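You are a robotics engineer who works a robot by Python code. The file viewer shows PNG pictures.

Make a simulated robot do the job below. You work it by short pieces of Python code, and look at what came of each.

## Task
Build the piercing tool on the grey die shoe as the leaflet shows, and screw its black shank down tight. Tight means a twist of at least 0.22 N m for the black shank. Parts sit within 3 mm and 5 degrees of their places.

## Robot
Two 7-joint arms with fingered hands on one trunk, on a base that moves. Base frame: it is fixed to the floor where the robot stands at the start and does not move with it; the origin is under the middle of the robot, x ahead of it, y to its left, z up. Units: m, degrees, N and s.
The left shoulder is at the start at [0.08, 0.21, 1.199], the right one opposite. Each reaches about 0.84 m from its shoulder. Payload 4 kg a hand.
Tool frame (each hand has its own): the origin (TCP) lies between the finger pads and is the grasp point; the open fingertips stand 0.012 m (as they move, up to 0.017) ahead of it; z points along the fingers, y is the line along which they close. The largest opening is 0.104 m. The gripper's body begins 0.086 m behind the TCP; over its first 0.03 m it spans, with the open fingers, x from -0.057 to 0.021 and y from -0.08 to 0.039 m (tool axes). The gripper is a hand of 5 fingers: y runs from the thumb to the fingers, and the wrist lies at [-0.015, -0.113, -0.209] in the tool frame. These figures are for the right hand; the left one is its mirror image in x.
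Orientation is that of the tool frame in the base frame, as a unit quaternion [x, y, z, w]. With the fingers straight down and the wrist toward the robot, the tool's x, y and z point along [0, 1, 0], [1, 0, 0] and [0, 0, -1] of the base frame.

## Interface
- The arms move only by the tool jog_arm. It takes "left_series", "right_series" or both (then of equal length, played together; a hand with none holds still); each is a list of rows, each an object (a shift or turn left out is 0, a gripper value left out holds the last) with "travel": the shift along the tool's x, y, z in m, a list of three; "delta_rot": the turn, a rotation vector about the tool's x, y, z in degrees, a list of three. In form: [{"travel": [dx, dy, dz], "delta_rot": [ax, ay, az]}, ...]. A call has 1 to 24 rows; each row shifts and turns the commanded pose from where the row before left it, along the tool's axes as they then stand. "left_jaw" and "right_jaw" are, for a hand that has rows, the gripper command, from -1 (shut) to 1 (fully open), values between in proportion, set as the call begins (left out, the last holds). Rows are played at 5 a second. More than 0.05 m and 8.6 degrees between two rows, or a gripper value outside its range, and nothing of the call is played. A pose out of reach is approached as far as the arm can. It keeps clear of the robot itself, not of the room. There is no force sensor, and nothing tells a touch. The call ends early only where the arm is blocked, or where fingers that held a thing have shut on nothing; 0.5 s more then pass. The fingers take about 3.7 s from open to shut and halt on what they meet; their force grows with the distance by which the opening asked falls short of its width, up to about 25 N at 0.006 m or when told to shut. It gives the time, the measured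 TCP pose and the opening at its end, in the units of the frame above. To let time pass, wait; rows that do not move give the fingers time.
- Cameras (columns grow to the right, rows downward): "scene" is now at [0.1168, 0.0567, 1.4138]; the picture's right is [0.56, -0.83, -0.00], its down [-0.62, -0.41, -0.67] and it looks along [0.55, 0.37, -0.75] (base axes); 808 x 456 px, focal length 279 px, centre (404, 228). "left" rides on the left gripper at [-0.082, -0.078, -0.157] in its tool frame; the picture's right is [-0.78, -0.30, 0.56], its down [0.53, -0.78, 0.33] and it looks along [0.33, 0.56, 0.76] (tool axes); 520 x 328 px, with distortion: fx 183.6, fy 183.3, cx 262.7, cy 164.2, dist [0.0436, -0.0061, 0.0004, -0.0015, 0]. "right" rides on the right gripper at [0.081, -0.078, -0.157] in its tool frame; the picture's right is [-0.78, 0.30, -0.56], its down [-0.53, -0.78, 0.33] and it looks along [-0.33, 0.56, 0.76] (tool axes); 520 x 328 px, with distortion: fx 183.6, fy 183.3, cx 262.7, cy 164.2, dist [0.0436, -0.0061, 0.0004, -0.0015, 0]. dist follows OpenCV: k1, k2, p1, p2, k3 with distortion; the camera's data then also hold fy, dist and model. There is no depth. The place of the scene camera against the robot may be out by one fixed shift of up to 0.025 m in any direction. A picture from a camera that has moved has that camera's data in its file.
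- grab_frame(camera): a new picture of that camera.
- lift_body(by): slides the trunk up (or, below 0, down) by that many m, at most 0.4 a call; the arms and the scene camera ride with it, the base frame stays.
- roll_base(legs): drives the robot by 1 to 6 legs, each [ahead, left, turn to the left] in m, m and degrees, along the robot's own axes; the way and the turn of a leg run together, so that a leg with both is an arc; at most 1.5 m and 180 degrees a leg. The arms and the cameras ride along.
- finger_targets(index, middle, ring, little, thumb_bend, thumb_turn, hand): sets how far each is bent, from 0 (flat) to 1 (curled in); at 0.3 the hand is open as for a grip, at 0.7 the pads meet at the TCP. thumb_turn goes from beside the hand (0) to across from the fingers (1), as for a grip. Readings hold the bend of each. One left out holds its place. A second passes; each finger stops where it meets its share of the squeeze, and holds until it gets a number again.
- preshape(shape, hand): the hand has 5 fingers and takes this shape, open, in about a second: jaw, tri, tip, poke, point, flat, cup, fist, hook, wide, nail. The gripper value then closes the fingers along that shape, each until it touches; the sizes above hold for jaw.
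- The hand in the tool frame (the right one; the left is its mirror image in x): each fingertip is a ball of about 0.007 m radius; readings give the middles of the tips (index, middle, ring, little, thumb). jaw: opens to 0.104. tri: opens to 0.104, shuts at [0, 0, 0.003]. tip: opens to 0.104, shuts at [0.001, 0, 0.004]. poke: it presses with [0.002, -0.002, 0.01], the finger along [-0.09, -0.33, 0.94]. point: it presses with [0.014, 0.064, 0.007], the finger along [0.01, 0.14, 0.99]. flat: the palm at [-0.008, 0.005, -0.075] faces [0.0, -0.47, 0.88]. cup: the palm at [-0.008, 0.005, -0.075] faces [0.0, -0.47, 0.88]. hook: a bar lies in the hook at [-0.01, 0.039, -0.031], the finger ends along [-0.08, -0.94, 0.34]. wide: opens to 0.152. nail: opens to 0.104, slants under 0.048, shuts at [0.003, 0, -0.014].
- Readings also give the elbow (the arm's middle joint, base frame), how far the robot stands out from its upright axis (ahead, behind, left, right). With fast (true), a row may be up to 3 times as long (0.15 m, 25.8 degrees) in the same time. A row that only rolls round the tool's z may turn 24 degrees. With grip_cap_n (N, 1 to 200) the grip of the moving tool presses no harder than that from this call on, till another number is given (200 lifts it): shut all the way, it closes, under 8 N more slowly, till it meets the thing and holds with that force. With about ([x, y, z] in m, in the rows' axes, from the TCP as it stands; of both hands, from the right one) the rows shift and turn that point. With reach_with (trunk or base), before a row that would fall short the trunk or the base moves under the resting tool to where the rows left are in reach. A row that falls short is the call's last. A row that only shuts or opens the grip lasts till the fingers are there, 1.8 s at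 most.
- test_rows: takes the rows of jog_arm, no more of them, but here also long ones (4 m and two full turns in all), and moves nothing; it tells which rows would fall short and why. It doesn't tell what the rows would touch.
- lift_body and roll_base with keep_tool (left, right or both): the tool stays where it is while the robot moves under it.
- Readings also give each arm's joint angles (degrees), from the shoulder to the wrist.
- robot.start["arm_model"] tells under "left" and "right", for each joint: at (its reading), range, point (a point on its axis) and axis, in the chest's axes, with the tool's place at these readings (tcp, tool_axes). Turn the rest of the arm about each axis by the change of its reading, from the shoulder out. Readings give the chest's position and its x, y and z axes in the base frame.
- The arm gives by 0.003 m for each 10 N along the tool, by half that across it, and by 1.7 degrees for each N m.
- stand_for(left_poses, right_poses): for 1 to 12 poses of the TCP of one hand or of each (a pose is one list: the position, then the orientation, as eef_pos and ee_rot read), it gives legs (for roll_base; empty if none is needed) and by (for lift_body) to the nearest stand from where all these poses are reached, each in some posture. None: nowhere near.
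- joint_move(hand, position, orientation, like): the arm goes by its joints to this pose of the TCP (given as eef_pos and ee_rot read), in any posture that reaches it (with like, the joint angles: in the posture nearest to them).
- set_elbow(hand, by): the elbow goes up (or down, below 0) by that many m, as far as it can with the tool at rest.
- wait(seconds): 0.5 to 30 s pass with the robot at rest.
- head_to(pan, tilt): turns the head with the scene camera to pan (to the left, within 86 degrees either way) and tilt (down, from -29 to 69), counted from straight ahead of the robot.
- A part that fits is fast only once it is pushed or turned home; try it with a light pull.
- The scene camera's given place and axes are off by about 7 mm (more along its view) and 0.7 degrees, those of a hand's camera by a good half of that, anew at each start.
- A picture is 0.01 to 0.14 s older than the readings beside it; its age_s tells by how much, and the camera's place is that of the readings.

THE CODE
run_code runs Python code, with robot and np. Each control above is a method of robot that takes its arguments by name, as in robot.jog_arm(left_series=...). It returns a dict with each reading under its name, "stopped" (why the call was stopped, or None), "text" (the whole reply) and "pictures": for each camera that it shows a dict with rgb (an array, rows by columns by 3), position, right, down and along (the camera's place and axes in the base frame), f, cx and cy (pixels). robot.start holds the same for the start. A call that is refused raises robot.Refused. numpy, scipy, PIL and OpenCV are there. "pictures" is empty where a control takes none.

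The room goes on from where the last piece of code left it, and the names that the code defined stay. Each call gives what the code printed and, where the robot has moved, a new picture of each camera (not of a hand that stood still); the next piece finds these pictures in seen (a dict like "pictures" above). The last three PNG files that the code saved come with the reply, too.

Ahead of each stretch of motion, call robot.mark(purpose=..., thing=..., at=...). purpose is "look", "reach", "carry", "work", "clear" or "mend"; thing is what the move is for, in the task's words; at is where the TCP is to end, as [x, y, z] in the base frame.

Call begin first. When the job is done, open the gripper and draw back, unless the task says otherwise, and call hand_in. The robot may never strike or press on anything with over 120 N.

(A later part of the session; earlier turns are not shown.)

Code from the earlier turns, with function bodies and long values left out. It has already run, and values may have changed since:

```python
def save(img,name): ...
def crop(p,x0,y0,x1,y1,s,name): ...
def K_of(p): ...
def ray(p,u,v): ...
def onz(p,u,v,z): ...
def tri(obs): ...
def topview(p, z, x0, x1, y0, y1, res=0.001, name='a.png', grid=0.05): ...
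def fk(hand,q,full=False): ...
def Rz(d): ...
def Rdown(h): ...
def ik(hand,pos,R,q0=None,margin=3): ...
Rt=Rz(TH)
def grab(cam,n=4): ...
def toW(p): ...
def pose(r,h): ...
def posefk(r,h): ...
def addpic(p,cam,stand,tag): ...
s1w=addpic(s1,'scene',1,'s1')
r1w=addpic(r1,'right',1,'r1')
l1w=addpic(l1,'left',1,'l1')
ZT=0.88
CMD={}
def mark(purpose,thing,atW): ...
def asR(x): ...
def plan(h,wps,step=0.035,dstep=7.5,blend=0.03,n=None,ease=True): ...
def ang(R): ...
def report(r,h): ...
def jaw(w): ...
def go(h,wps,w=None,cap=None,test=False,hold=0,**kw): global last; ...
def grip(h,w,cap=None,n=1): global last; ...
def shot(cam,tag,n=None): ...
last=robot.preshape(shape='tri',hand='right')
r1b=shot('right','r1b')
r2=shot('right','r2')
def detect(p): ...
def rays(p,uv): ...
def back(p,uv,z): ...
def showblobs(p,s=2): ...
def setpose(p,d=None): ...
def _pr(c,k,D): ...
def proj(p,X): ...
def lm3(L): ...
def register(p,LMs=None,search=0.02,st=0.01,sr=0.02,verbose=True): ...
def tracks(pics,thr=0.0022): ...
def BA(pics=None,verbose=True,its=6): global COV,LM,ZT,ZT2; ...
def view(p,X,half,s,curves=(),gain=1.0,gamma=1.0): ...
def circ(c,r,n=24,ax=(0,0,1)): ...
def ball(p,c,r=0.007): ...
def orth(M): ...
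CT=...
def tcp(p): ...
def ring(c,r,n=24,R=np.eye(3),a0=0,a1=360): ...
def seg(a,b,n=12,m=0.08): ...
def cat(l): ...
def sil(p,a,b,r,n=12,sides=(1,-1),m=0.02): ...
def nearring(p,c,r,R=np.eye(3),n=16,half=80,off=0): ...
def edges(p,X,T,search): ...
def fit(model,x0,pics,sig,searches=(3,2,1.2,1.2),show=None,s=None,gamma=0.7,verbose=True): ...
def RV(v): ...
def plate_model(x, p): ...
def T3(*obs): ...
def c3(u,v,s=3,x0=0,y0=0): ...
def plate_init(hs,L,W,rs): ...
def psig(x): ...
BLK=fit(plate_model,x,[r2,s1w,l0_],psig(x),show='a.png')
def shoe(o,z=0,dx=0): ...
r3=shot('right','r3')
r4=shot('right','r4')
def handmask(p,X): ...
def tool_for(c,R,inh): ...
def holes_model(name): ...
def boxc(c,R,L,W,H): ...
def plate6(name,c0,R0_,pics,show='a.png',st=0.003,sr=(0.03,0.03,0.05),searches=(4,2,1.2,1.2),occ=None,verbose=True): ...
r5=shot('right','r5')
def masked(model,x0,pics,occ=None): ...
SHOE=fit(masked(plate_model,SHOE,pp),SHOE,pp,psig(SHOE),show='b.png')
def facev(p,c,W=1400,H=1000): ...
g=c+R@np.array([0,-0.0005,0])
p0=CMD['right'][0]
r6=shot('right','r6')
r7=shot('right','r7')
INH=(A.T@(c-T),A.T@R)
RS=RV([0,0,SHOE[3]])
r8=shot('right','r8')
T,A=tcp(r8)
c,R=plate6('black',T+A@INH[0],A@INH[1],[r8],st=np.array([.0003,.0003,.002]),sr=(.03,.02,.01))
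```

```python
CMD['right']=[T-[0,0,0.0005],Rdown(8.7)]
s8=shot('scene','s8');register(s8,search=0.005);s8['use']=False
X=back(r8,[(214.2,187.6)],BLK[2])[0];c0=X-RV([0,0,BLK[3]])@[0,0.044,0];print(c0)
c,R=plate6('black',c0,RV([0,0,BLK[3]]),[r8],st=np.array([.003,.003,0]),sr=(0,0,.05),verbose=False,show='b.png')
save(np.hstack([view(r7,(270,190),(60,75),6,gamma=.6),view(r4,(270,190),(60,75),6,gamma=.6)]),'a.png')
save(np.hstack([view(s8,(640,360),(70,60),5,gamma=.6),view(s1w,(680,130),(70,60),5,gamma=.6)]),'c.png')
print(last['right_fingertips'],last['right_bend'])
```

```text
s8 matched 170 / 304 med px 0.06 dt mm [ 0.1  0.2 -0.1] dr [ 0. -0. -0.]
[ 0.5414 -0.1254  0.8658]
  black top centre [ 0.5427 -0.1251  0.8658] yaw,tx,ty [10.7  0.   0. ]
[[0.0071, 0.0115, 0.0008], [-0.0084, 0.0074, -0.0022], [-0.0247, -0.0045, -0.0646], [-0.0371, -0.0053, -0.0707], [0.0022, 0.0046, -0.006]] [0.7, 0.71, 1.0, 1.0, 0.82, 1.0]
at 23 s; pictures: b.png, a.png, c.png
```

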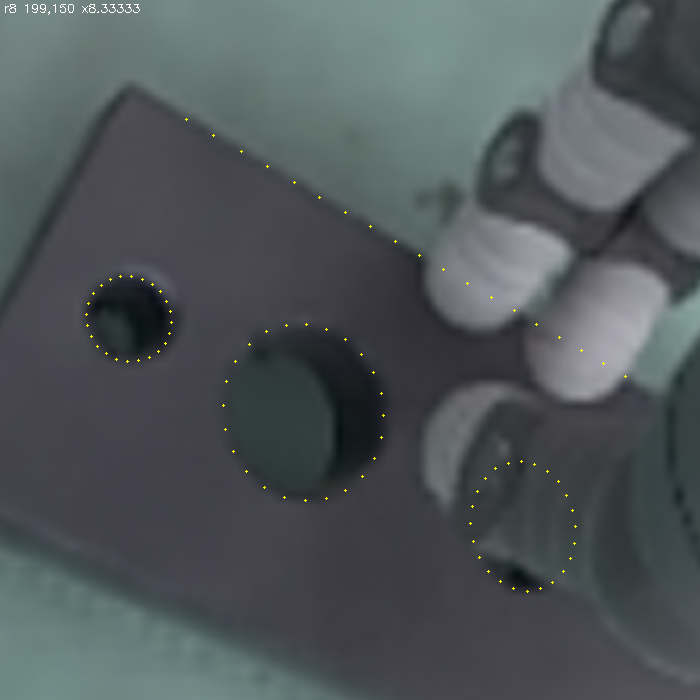

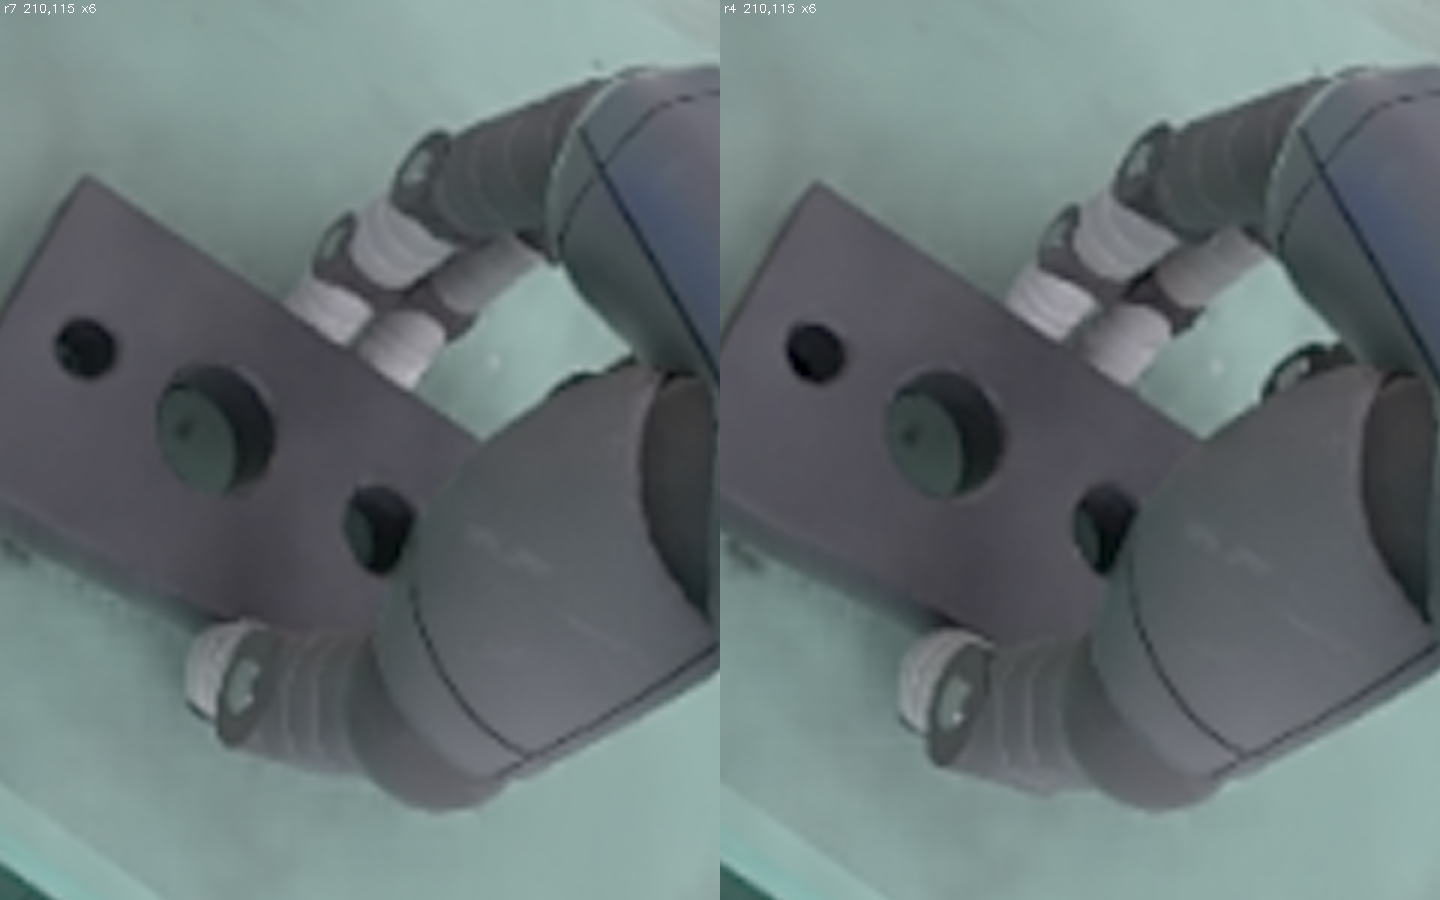

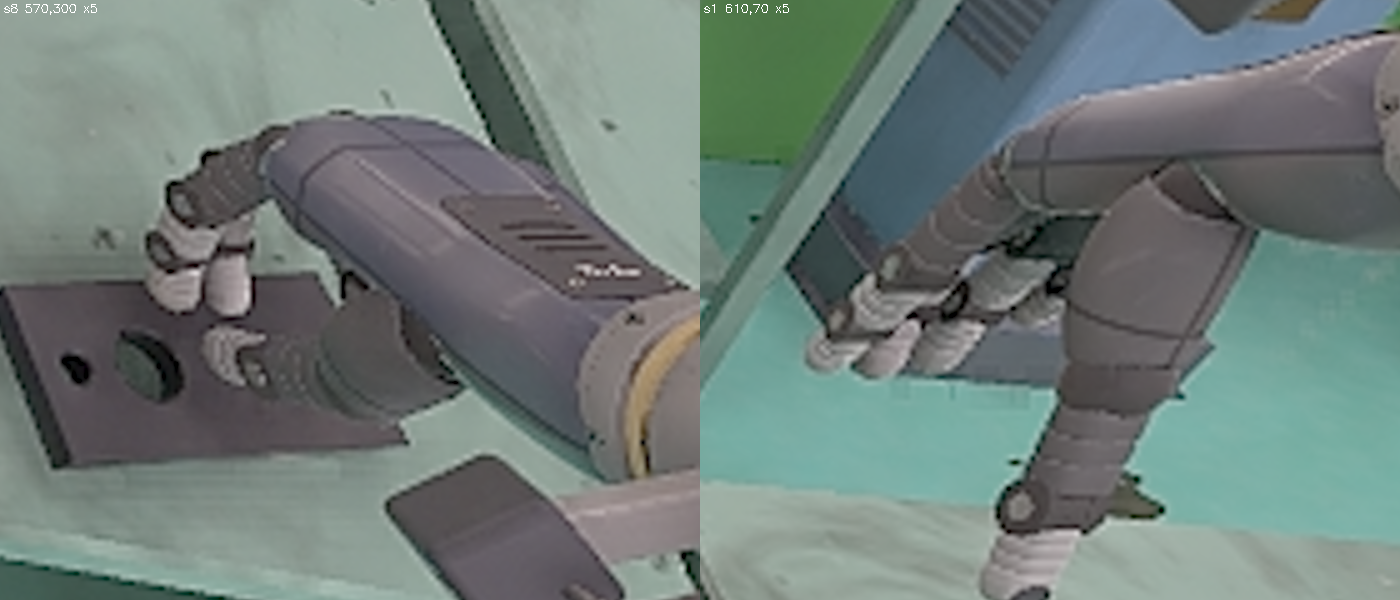

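```python
def intool(p,u,v,x):
    T,A=tcp(p);o,d=ray(p,u,v);o=A.T@(o-T);d=A.T@d;return np.round((o+d*(x-o[0])/d[0])*1000,1)
T,A=tcp(r1b)
for n,a,b in [('IP',(245.5,242.5),(673.2,171.3)),('DIP',(273.3,146.5),(637.6,133.8)),('PIP',(283,140.5),(647.6,123.2))]:
    X,e=tri([(r1b,*a),(s1w,*b)]);print(n,np.round(A.T@(X-T)*1000,1),e)
for p,ip,dip,pip in [(r7,(245,690),(335,245),(425,168)),(r4,(957-720,690),(1058-720,236),(1147-720,162))]:
    print(p['tag'],'IP',intool(p,*c3(*ip,6,210,115),0.0105),'DIP',intool(p,*c3(*dip,6,210,115),0.017),'PIP',intool(p,*c3(*pip,6,210,115),0.019),p['read']['right_fingertips'])
ims=[]
for ph in (r6,r4,r7):
    T,A=tcp(ph);tips=T+np.array(ph['read']['right_fingertips'])[[0,1,4]]@A.T;print(tips[:,2]-ZT)
    ims.append(np.vstack([view(ph,t,22,10,[ball(ph,x) for x in tips],gamma=0.6) for t in (tips[:2].mean(0),tips[2])]))
save(np.hstack(ims),'a.png')
```

```text
IP [  8.4 -50.  -18.3] [0.0007934688834421485, 0.0007934688834422074]
DIP [ 10.4  58.6 -10.5] [0.0008134388331540739, 0.0008134388331540518]
PIP [ 13.   51.1 -34. ] [0.00012564627326529902, 0.0001256462732654481]
r7 IP [ 10.5 -41.6 -24.7] DIP [ 17.   37.  -14.7] PIP [ 19.   38.6 -41.7] [[0.0075, 0.0325, 0.0038], [-0.0094, 0.0319, 0.0042], [-0.0247, -0.0045, -0.0646], [-0.0379, -0.0062, -0.0693], [-0.0007, -0.0333, 0.0034]]
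r4 IP [ 10.5 -41.4 -22.5] DIP [ 17.   39.2 -14.5] PIP [ 19.   40.  -41.6] [[0.0081, 0.0334, 0.0034], [-0.0093, 0.0338, 0.0032], [-0.0248, -0.0074, -0.055], [-0.0358, -0.0082, -0.0621], [-0.0008, -0.035, 0.0034]]
[0.01   0.0091 0.011 ]
[0.0112 0.0114 0.0111]
[0.01   0.0096 0.0107]
at 23 s; pictures: a.png
```

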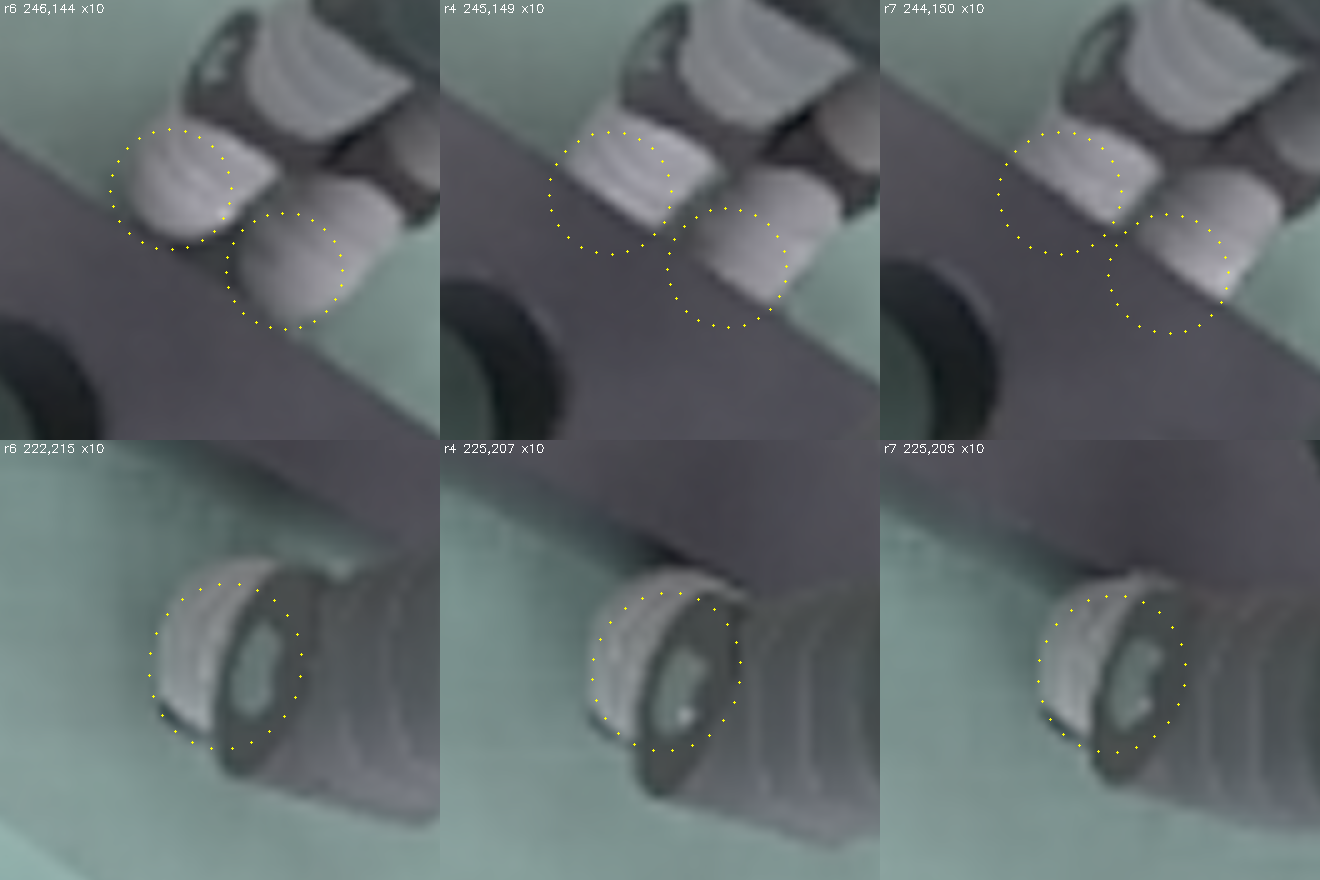

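```python
g=c+R@np.array([0,0.002,0]);g[2]=ZT+0.0145
mark('mend','black die plate',g)
last=robot.preshape(shape='jaw',hand='right');report(last,'right')
go('right',[(g+[0,0,0.015],10.7),(g,None)],w=0.066,step=0.008,blend=0.005)
r9=shot('right','r9');register(r9,search=0.006);T,A=tcp(r9);print(T,ang(A),T-CMD['right'][0],last['right_fingertips'])
grip('right',0,n=3)
r10=shot('right','r10');register(r10,search=0.006);T,A=tcp(r10);print(T,ang(A),T-CMD['right'][0])
c,R=plate6('black',c,R,[r10],st=np.array([.003,.003,0]),sr=(0,0,.05),verbose=False,show=None);print(A.T@(c-T));INH=(A.T@(c-T),A.T@R)
save(np.hstack([view(r9,(270,190),(60,75),6,gamma=.6),view(r10,(270,190),(60,75),6,gamma=.6)]),'a.png')
```

```text
right t 23.5 stop None pos [ 0.5475 -0.1216  0.8877] -cmd mm [-1.2  0.5  0.4] ang [ 8.62 -0.22  0.27] w 0.0956 q [89.3, -5.7, -35.5, 131.3, 30.2, -105.9, -49.2] elb [0.3124 0.0335 0.9025] chestz 1.1992
right t 25.0 stop None pos [ 0.5417 -0.1234  0.866 ] -cmd mm [-0.6 -0.3  1. ] ang [10.52 -0.22  0.26] w 0.0659 q [89.7, -9.8, -32.6, 128.9, 29.5, -103.9, -57.4] elb [0.3152 0.0593 0.9078] chestz 1.1992
   ["right joints allow a turn about the tool's z of: [120.0, -20.0]"]
r9 matched 18 / 23 med px 0.05 dt mm [ 0.9 -1.   0.6] dr [0.12 0.03 0.12]
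[ 0.5428 -0.1232  0.8659] [10.7  -0.24  0.31] [ 0.0005 -0.      0.0009] [[0.0061, 0.0402, 0.0037], [-0.011, 0.0409, 0.0036], [-0.0265, 0.0412, 0.0003], [-0.0427, 0.0424, -0.0132], [-0.0002, -0.041, 0.0027]]
right t 26.6 stop None pos [ 0.5417 -0.1236  0.866 ] -cmd mm [-0.6 -0.5  1. ] ang [10.72 -0.38  0.28] w 0.0452 q [89.7, -9.6, -32.6, 128.9, 29.5, -103.9, -57.4] elb [0.313  0.0583 0.9045] chestz 1.1992
   ["right joints allow a turn about the tool's z of: [120.0, -20.0]"]
  tips [[0.0051, 0.0312, 0.0039], [-0.0113, 0.0309, 0.0041], [-0.0284, 0.0314, 0.0002], [-0.0433, 0.0266, -0.012], [0.0003, -0.0339, 0.0031]] [0.51, 0.51, 0.52, 0.56, 0.55, 1.0]
r10 matched 19 / 22 med px 0.05 dt mm [ 0.9 -1.1  0.5] dr [0.13 0.03 0.1 ]
[ 0.5427 -0.1234  0.8659] [10.82 -0.27  0.35] [ 0.0004 -0.0003  0.0009]
  black top centre [ 0.543  -0.1249  0.8658] yaw,tx,ty [9.69 0.   0.  ]
[-0.0015 -0.      0.0001]
at 27 s; pictures: scene, right, a.png
```

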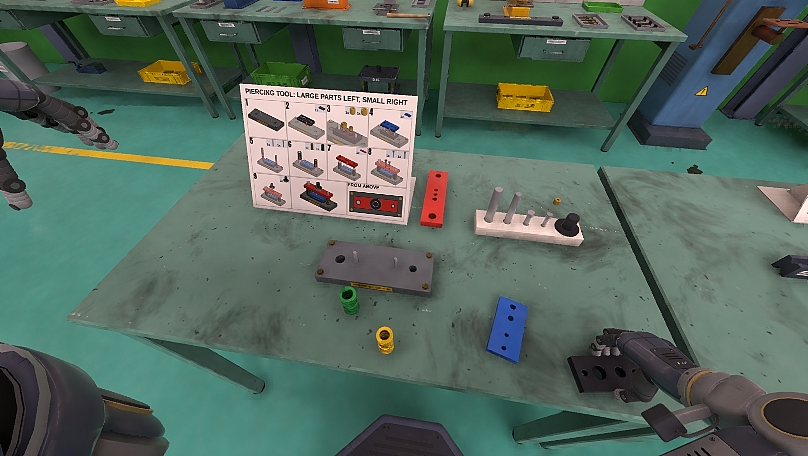

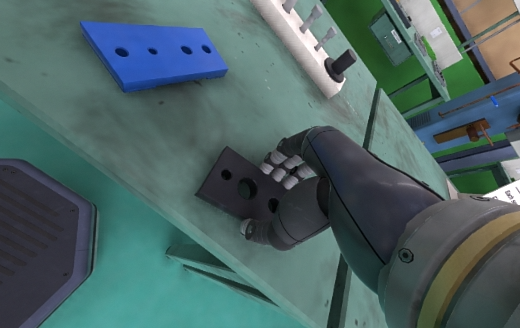

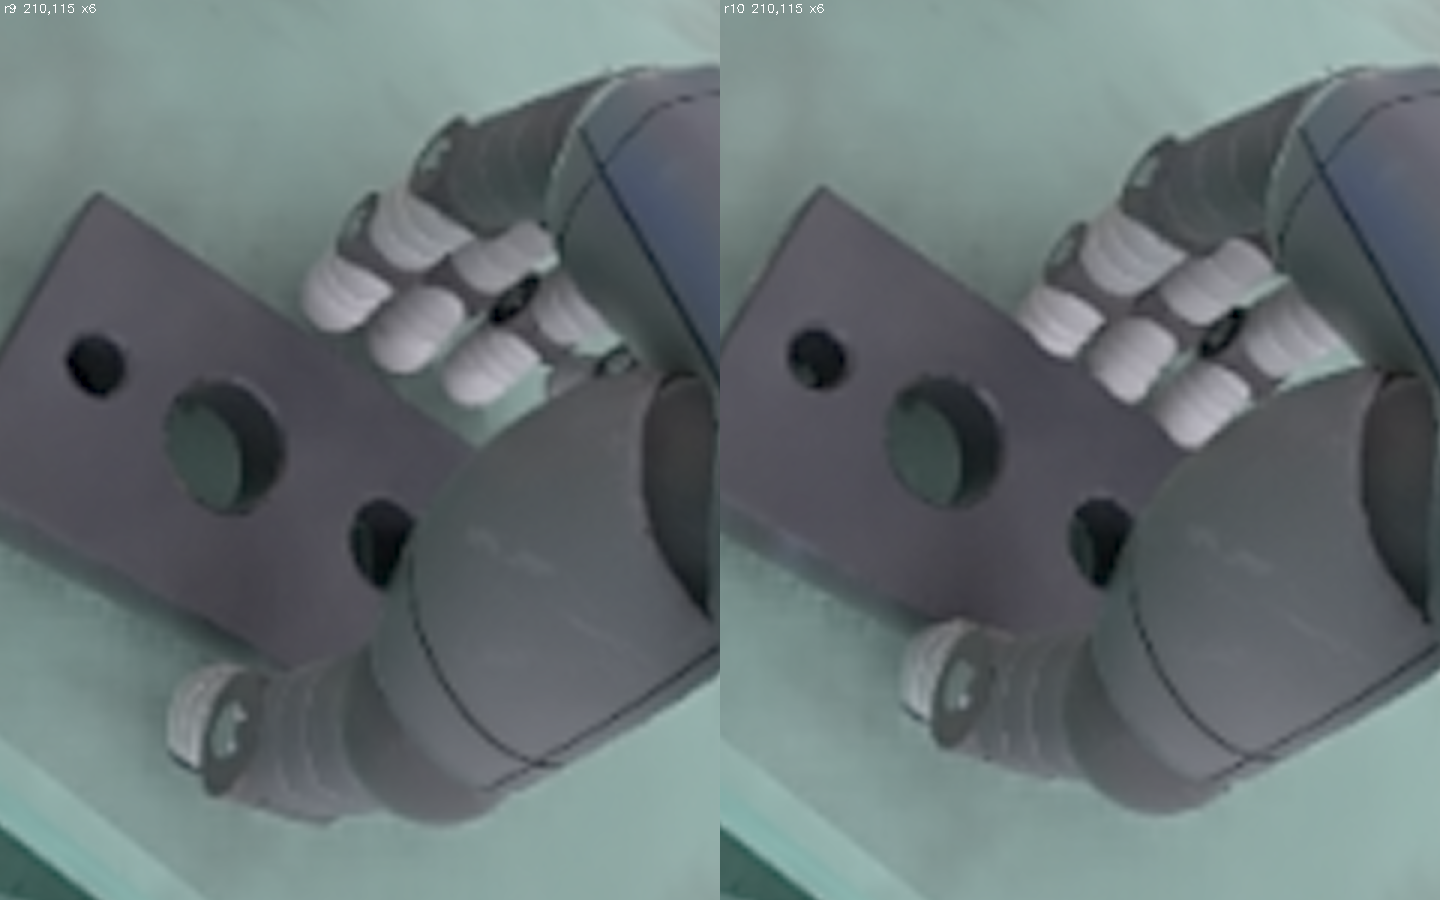

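```python
grip('right',0.064)
go('right',[(CMD['right'][0]+[0,0,-0.0075],None)],n=2)
r11=shot('right','r11');register(r11,search=0.006);T,A=tcp(r11);print(T,ang(A),T-CMD['right'][0],last['right_fingertips'],T[2]-ZT)
tips=T+np.array(last['right_fingertips'])[[0,1,2,4]]@A.T
save(np.hstack([view(r11,(265,200),(45,55),8,gamma=.6),view(r11,(265,200),(45,55),8,[ball(r11,x) for x in tips],gamma=.6)]),'a.png')
```

```text
right t 27.9 stop None pos [ 0.5418 -0.1234  0.8661] -cmd mm [-0.5 -0.3  1.1] ang [10.62 -0.3   0.35] w 0.0659 q [89.7, -9.7, -32.6, 128.9, 29.5, -103.9, -57.3] elb [0.3129 0.0601 0.9058] chestz 1.1992
   ["right joints allow a turn about the tool's z of: [120.0, -20.0]"]
  tips [[0.0061, 0.0392, 0.0041], [-0.0111, 0.0391, 0.0032], [-0.0274, 0.0394, 0.0008], [-0.0416, 0.0404, -0.0122], [0.0006, -0.041, 0.003]] [0.45, 0.45, 0.45, 0.47, 0.44, 0.99]
right t 28.8 stop None pos [ 0.5425 -0.1226  0.8616] -cmd mm [0.3 0.5 4.1] ang [10.78 -0.26 -0.22] w 0.0651 q [86.5, -10.5, -29.1, 128.3, 29.9, -102.3, -58.4] elb [0.3104 0.0626 0.9054] chestz 1.1991
   ["right joints allow a turn about the tool's z of: [120.0, -220.0]"]
r11 matched 18 / 25 med px 0.05 dt mm [-1.3  0.   0.4] dr [-0.05 -0.09  0.03]
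[ 0.543  -0.1229  0.8616] [10.71 -0.4  -0.27] [0.0007 0.0002 0.0042] [[0.0061, 0.0392, 0.0041], [-0.0111, 0.0391, 0.0032], [-0.0274, 0.0394, 0.0008], [-0.0426, 0.0419, -0.012], [0.0009, -0.0402, 0.0022]] 0.01115259491852405
at 29 s; pictures: scene, right, a.png
```

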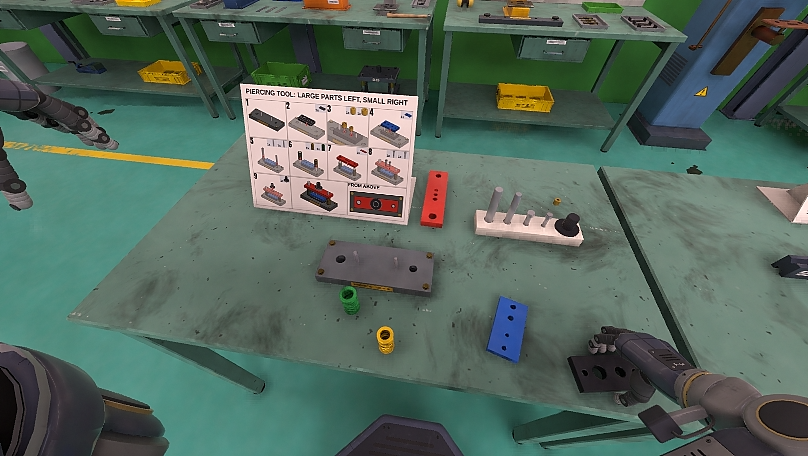

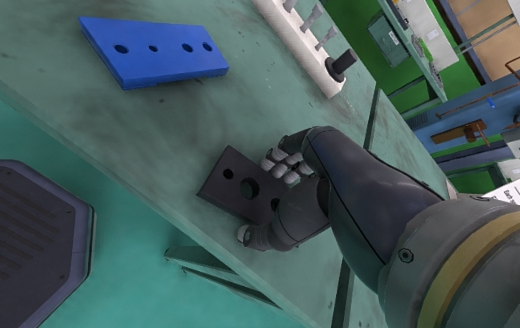

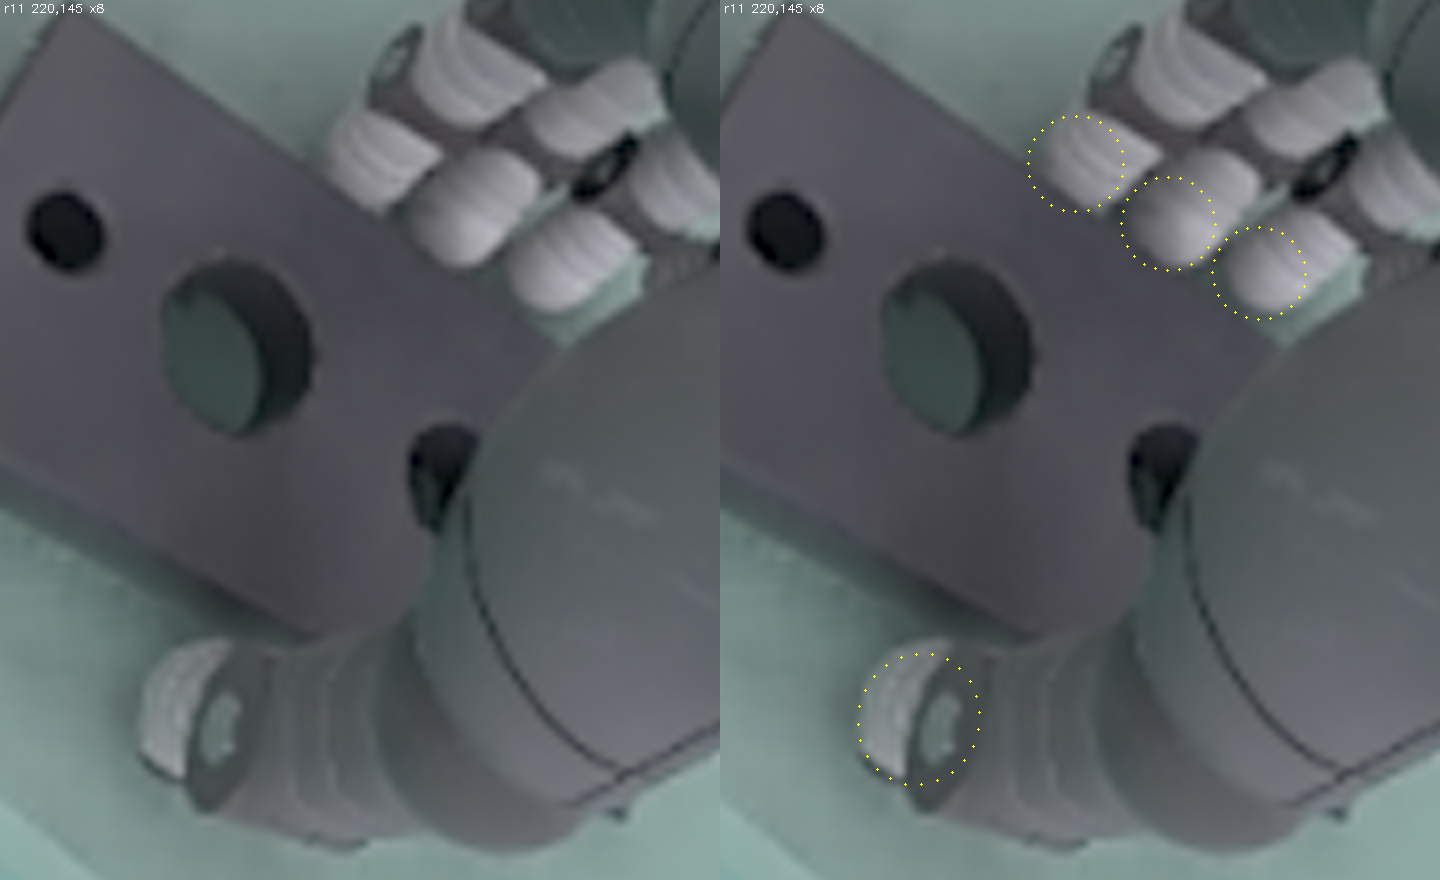

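```python
go('right',[(CMD['right'][0]+[0,0,0.002],None)],w=0,hold=8)
print(last['right_fingertips'],last['right_bend'])
r12=shot('right','r12');register(r12,search=0.006);T,A=tcp(r12);print(T,ang(A),T-CMD['right'][0],T[2]-ZT)
c,R=plate6('black',c,R,[r12],st=np.array([.003,.003,0]),sr=(0,0,.05),verbose=False,show=None);print(A.T@(c-T));INH=(A.T@(c-T),A.T@R)
mark('carry','black die plate',tool_for(shoe(0,0.015),RS,INH)[0])
go('right',[(CMD['right'][0]+[0,0,0.007],None)],n=3,ease=False)
print(last['right_fingertips'],last['right_bend'])
r13=shot('right','r13');register(r13,search=0.006);T,A=tcp(r13);print(T,ang(A),T-CMD['right'][0],T[2]-ZT)
save(np.hstack([view(r12,(255,190),(55,55),7,gamma=.6),view(r13,(255,190),(55,55),7,gamma=.6)]),'b.png')
c2,R2=plate6('black',T+A@INH[0],A@INH[1],[r13],st=np.array([.0003,.0003,.002]),sr=(.03,.02,.01));print(T+A@INH[0])
```

```text
right t 31.1 stop None pos [ 0.5429 -0.1229  0.8618] -cmd mm [0.6 0.3 2.3] ang [10.62 -0.28 -0.38] w 0.0459 q [86.6, -10.4, -29.1, 128.3, 30.1, -102.5, -58.2] elb [0.3127 0.0656 0.9049] chestz 1.1994
   ["right joints allow a turn about the tool's z of: [120.0, -220.0]"]
[[0.0057, 0.031, 0.0047], [-0.0111, 0.0315, 0.0034], [-0.0275, 0.0308, -0.0005], [-0.0428, 0.0266, -0.0123], [0.0014, -0.0345, 0.0031]] [0.51, 0.52, 0.52, 0.56, 0.55, 1.0]
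r12 matched 17 / 19 med px 0.05 dt mm [-0.  -0.1 -1.2] dr [-0.03 -0.09 -0.01]
[ 0.5434 -0.1233  0.8619] [10.72 -0.24 -0.27] [ 0.0011 -0.0001  0.0024] 0.011395681791145584
  black top centre [ 0.5439 -0.1244  0.8658] yaw,tx,ty [8.94 0.   0.  ]
[-0.0012  0.0003 -0.0039]
right t 32.1 stop None pos [ 0.5414 -0.123   0.8656] -cmd mm [-0.9  0.2 -0.9] ang [10.52 -0.3   0.35] w 0.0444 q [86.3, -9.6, -29.4, 128.9, 29.9, -103.5, -56.9] elb [0.3097 0.0587 0.9051] chestz 1.1982
   ["right joints allow a turn about the tool's z of: [120.0, -20.0]"]
[[0.0052, 0.0314, 0.004], [-0.0111, 0.0315, 0.0034], [-0.0278, 0.0305, -0.0005], [-0.0429, 0.0247, -0.0116], [0.0014, -0.0345, 0.0031]] [0.52, 0.52, 0.53, 0.58, 0.55, 1.0]
r13 matched 19 / 23 med px 0.06 dt mm [ 0.4 -0.8  0.5] dr [0.07 0.05 0.06]
[ 0.5426 -0.1236  0.8651] [10.69 -0.22  0.36] [ 0.0003 -0.0005 -0.0013] 0.0146536585636996
 x [ 542.79 -124.89  868.39   -1.32  -16.25  -11.44    0.17   -0.35   -0.22    0.  ] 
 sd [ 0.46  0.23  0.77 14.03 10.6   8.77  0.08  0.1   0.23  0.2 ] med px [0.09]
  black top centre [ 0.5428 -0.1249  0.8684] yaw,tx,ty [ 8.25 -0.05 -0.31]
[ 0.5432 -0.1248  0.869 ]
at 32 s; pictures: scene, right, b.png, a.png
```

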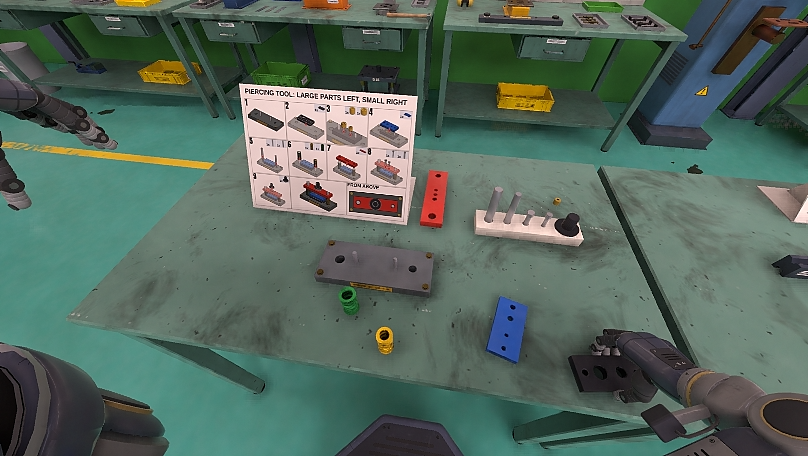

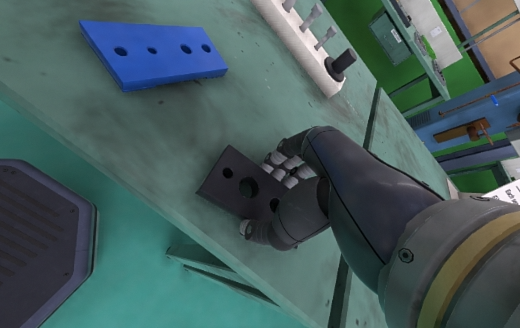

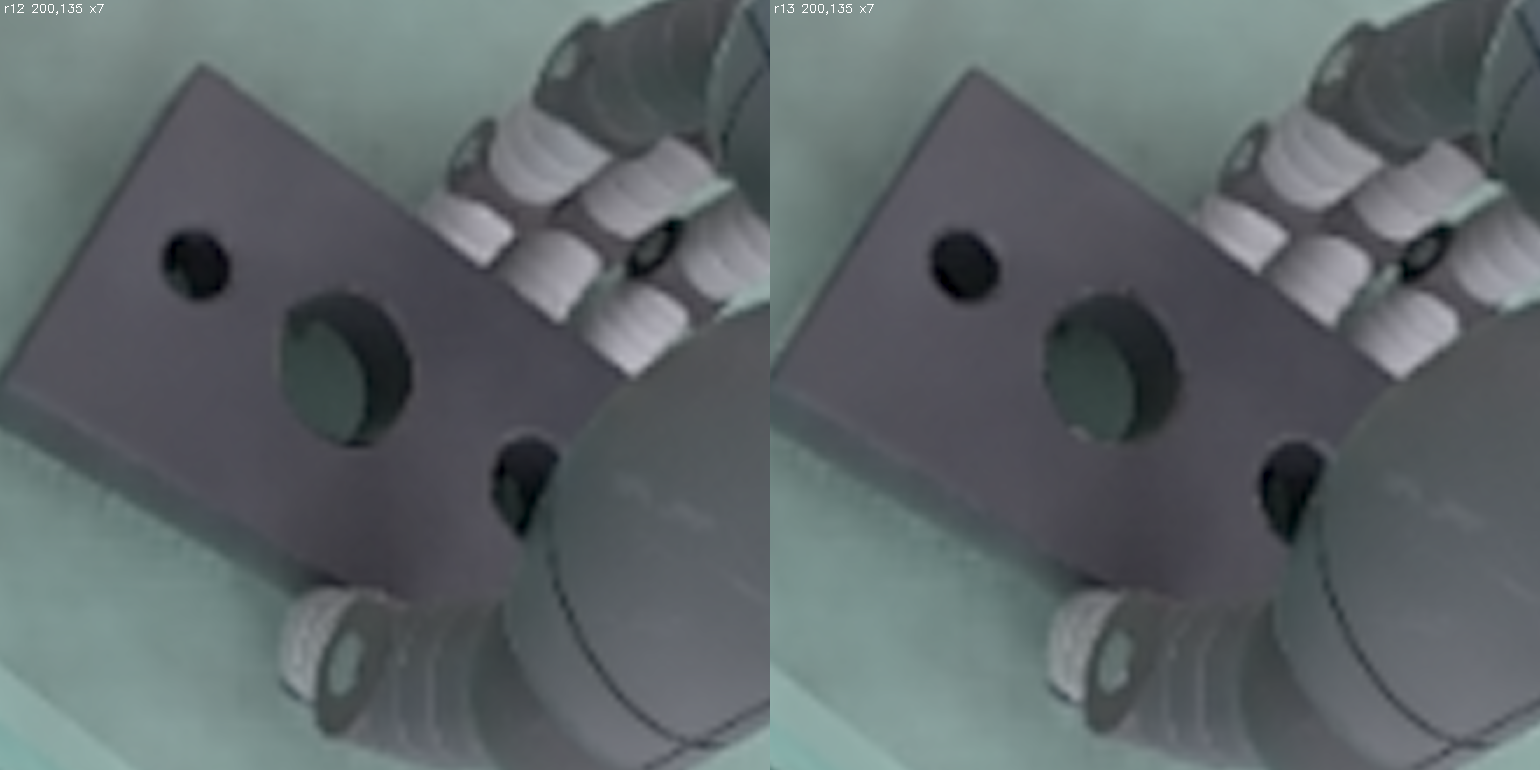

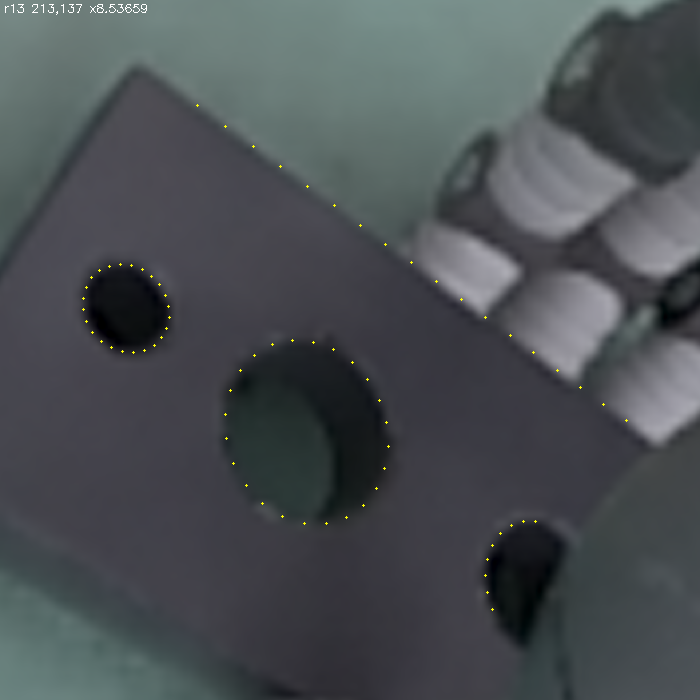

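```python
INH=(A.T@(c2-T),A.T@R2)
p0=CMD['right'][0]
go('right',[(p0+[0.003,0.003,0.014],None),(p0+[0.015,0.025,0.026],10)],step=0.012,blend=0.01)
print(last['right_fingertips'],last['right_bend'])
r14=shot('right','r14');register(r14,search=0.006);T,A=tcp(r14);print(T,ang(A),T-CMD['right'][0],T[2]-ZT)
save(np.hstack([view(r13,(255,190),(55,55),7,gamma=.6),view(r14,(255,190),(55,55),7,gamma=.6)]),'b.png')
c2,R2=plate6('black',T+A@INH[0],A@INH[1],[r14],st=np.array([.0003,.0003,.002]),sr=(.03,.02,.01),show=None);print(T+A@INH[0])
```

```text
right t 34.2 stop None pos [ 0.5564 -0.0988  0.8923] -cmd mm [-0.9 -0.6 -0.2] ang [10.11 -0.34 -0.13] w 0.0435 q [81.8, -7.4, -34.2, 133.9, 27.7, -104.6, -46.1] elb [0.3035 0.0439 0.903 ] chestz 1.1983
   ["right joints allow a turn about the tool's z of: [110.0, -220.0]"]
[[0.0053, 0.0299, 0.0045], [-0.0111, 0.0315, 0.0034], [-0.0274, 0.0308, 0.0002], [-0.0429, 0.0247, -0.0116], [-0.0012, -0.0347, 0.0023]] [0.52, 0.52, 0.52, 0.58, 0.55, 1.0]
r14 matched 22 / 43 med px 0.05 dt mm [ 0.7 -0.7  0.1] dr [ 0.19 -0.04  0.08]
[ 0.5577 -0.098   0.8934] [10.16 -0.24 -0.09] [0.0004 0.0001 0.0009] 0.042872989392840344
 x [ 557.71 -100.47  896.66  -24.67   -9.07   18.55    0.07   -0.29    0.08    0.  ] 
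 sd [ 0.26  0.19  0.45 14.09  8.73  8.65  0.07  0.09  0.17  0.2 ] med px [0.08]
  black top centre [ 0.5577 -0.1005  0.8967] yaw,tx,ty [ 8.81 -1.47 -1.29]
[ 0.5578 -0.0993  0.8966]
at 34 s; pictures: scene, right, b.png
```

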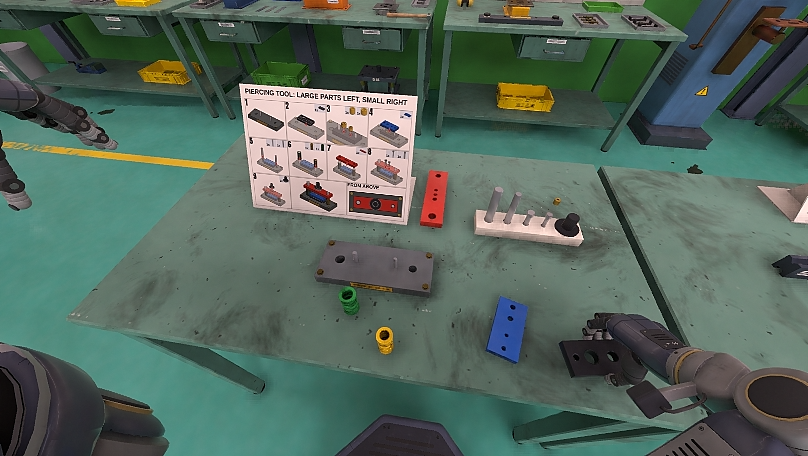

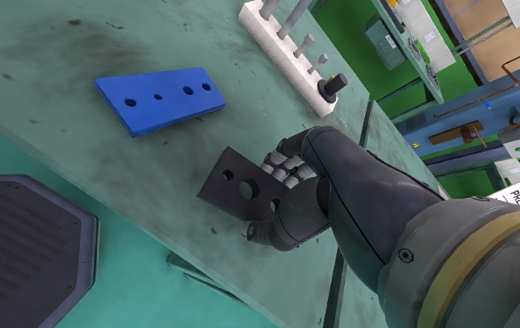

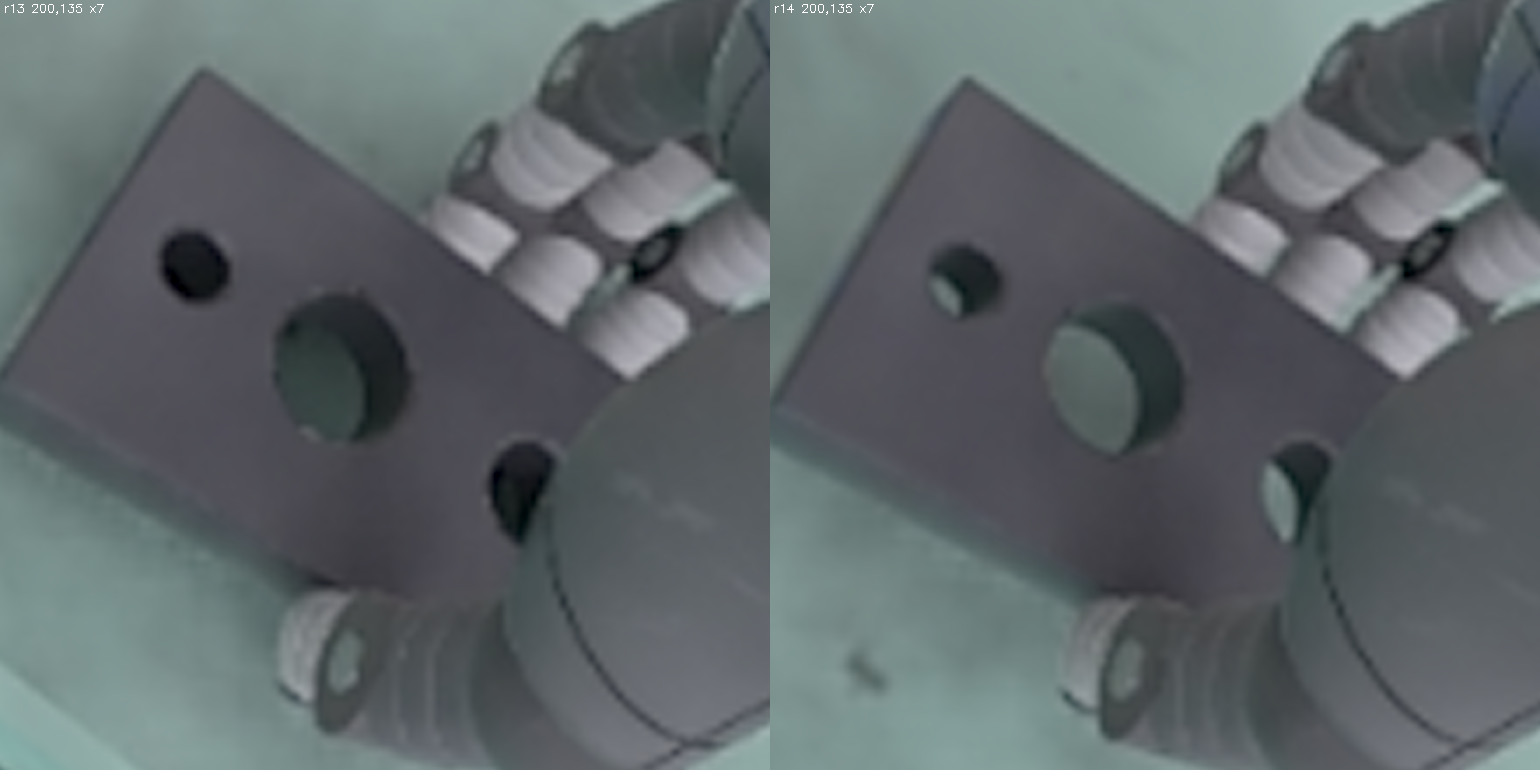

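```python
s14=shot('scene','s14');register(s14,search=0.005);s14['use']=False
def leafdist(X):
    X=np.atleast_2d(X);n=np.array([-(1.116-0.853),0,0.992-0.84]);n/=np.linalg.norm(n);return (X-[0.84,0,0.853])@n
HP=np.array([[x,y,z] for x in(-0.024,0.058) for y,z in((0.074,0.011),(0.065,-0.05),(0.04,-0.1))]+[[0,-0.068,0.011],[-0.11,-0.078,-0.157],[-0.082,-0.05,-0.15]])
KEY=np.array([shoe(o,z) for o in(-0.105,0,0.105) for z in(0,0.08,0.17)]+[shoe(0.125,0,0.05),shoe(0.125,0,-0.05)])
def fakecam(h,T,A):
    src=l1w if h=='left' else r1w;p={k:src[k] for k in('f','fy','cx','cy','dist','cam')};p['position']=T+A@CT[h][0];p['right'],p['down'],p['along']=(A@CT[h][1]).T;return p
CH=Rt.T@np.array(last['chest position'])
for cam,hd,tilt in [((0.61,0.60,1.07),-25,35),((0.62,0.60,1.06),-20,40),((0.60,0.58,1.06),-25,35),((0.62,0.59,1.07),-15,38)]:
    cam=np.array(cam);d=shoe(0)-cam;d[2]=0;d/=np.linalg.norm(d)
    A=RV(np.cross([0,0,-1],d)*np.radians(tilt))@Rdown(hd);T=cam-A@CT['left'][0];H=T+HP@A.T;p=fakecam('left',T,A)
    q,e=ik('left',T-CH,A);print(cam,hd,tilt,'T',T,'leaf',leafdist(H).min().round(3),'zmin',H[:,2].min().round(3),'lmin',H[:,1].min().round(3),q.round(),round(e,1),'elb',fk('left',q,True)[2][3]+CH);print(proj(p,KEY).round().T,handmask(p,KEY).sum())
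```

```text
s14 matched 164 / 284 med px 0.05 dt mm [ 0.2  0.2 -0. ] dr [ 0.    0.01 -0.  ]
[0.61 0.6  1.07] -25 35 T [0.7428 0.5538 0.9377] leaf 0.044 zmin 0.902 lmin 0.506 [ 69.  37. -35.  77.  83. -85. -40.] 0.0 elb [0.3741 0.5709 0.9491]
[[464. 486. 524. 425. 442. 473. 376. 384. 400. 333. 414.]
 [127.  72. -20. 158. 102.   2. 196. 141.  34. 185. 233.]] 0
[0.62 0.6  1.06] -20 40 T [0.7499 0.5481 0.9269] leaf 0.03 zmin 0.893 lmin 0.508 [ 68.  35. -34.  75.  84. -83. -36.] 0.0 elb [0.3738 0.5619 0.9435]
[[475. 507. 562. 432. 460. 511. 378. 396. 434. 333. 416.]
 [151.  96.   3. 177. 120.  16. 210. 152.  36. 193. 254.]] 0
[0.6  0.58 1.06] -25 35 T [0.7372 0.5366 0.9313] leaf 0.047 zmin 0.894 lmin 0.489 [ 70.  33. -37.  82.  82. -83. -40.] 0.0 elb [0.3626 0.5547 0.9374]
[[460. 480. 513. 418. 431. 456. 366. 368. 374. 322. 402.]
 [125.  67. -30. 157.  99.  -6. 197. 139.  29. 187. 235.]] 0
[0.62 0.59 1.07] -15 38 T [0.7453 0.5498 0.9288] leaf 0.035 zmin 0.898 lmin 0.513 [ 70.  34. -37.  80.  80. -81. -30.] 0.0 elb [0.3658 0.5602 0.941 ]
[[490. 533. 607. 439. 474. 544. 378. 400. 448. 335. 411.]
 [154.  98.  -3. 180. 124.  14. 212. 157.  40. 192. 259.]] 0
at 34 s; pictures: none, as the robot has not moved
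```

```python
cam=np.array((0.61,0.60,1.07));d=shoe(0)-cam;d[2]=0;d/=np.linalg.norm(d)
OBS_A=RV(np.cross([0,0,-1],d)*np.radians(36))@Rdown(-25);OBS_T=cam-OBS_A@CT['left'][0]
mark('look','dowels of the grey die shoe',OBS_T)
go('left',[(OBS_T,OBS_A)],step=0.045)
l15=shot('left','l15');r15=shot('right','r15')
for p in(l15,r15): register(p,search=0.006)
print(tcp(l15)[0]-OBS_T)
save(np.hstack([view(r14,(255,190),(55,55),7,gamma=.6),view(r15,(255,190),(55,55),7,gamma=.6)]),'b.png')
crop(l15,200,0,520,328,4,'a.png')
```

```text
left t 36.3 stop None pos [0.7433 0.5505 0.9376] -cmd mm [-0.2 -1.1 -1.6] ang [-21.34 -33.91 -12.2 ] w 0.1038 q [72.6, 37.9, -41.6, 78.1, 87.1, -82.1, -39.6] elb [0.3655 0.5769 0.9539] chestz 1.1982
   ["left joints allow a turn about the tool's z of: [80.0, -220.0]"]
l15 matched 20 / 23 med px 0.08 dt mm [ 2.4 -0.6 -0.3] dr [ 0.12 -0.   -0.06]
r15 matched 23 / 44 med px 0.08 dt mm [ 0.8 -0.6 -0.1] dr [ 0.18 -0.05  0.07]
[ 0.0027 -0.0007 -0.0016]
at 36 s; pictures: scene, left, b.png, a.png
```

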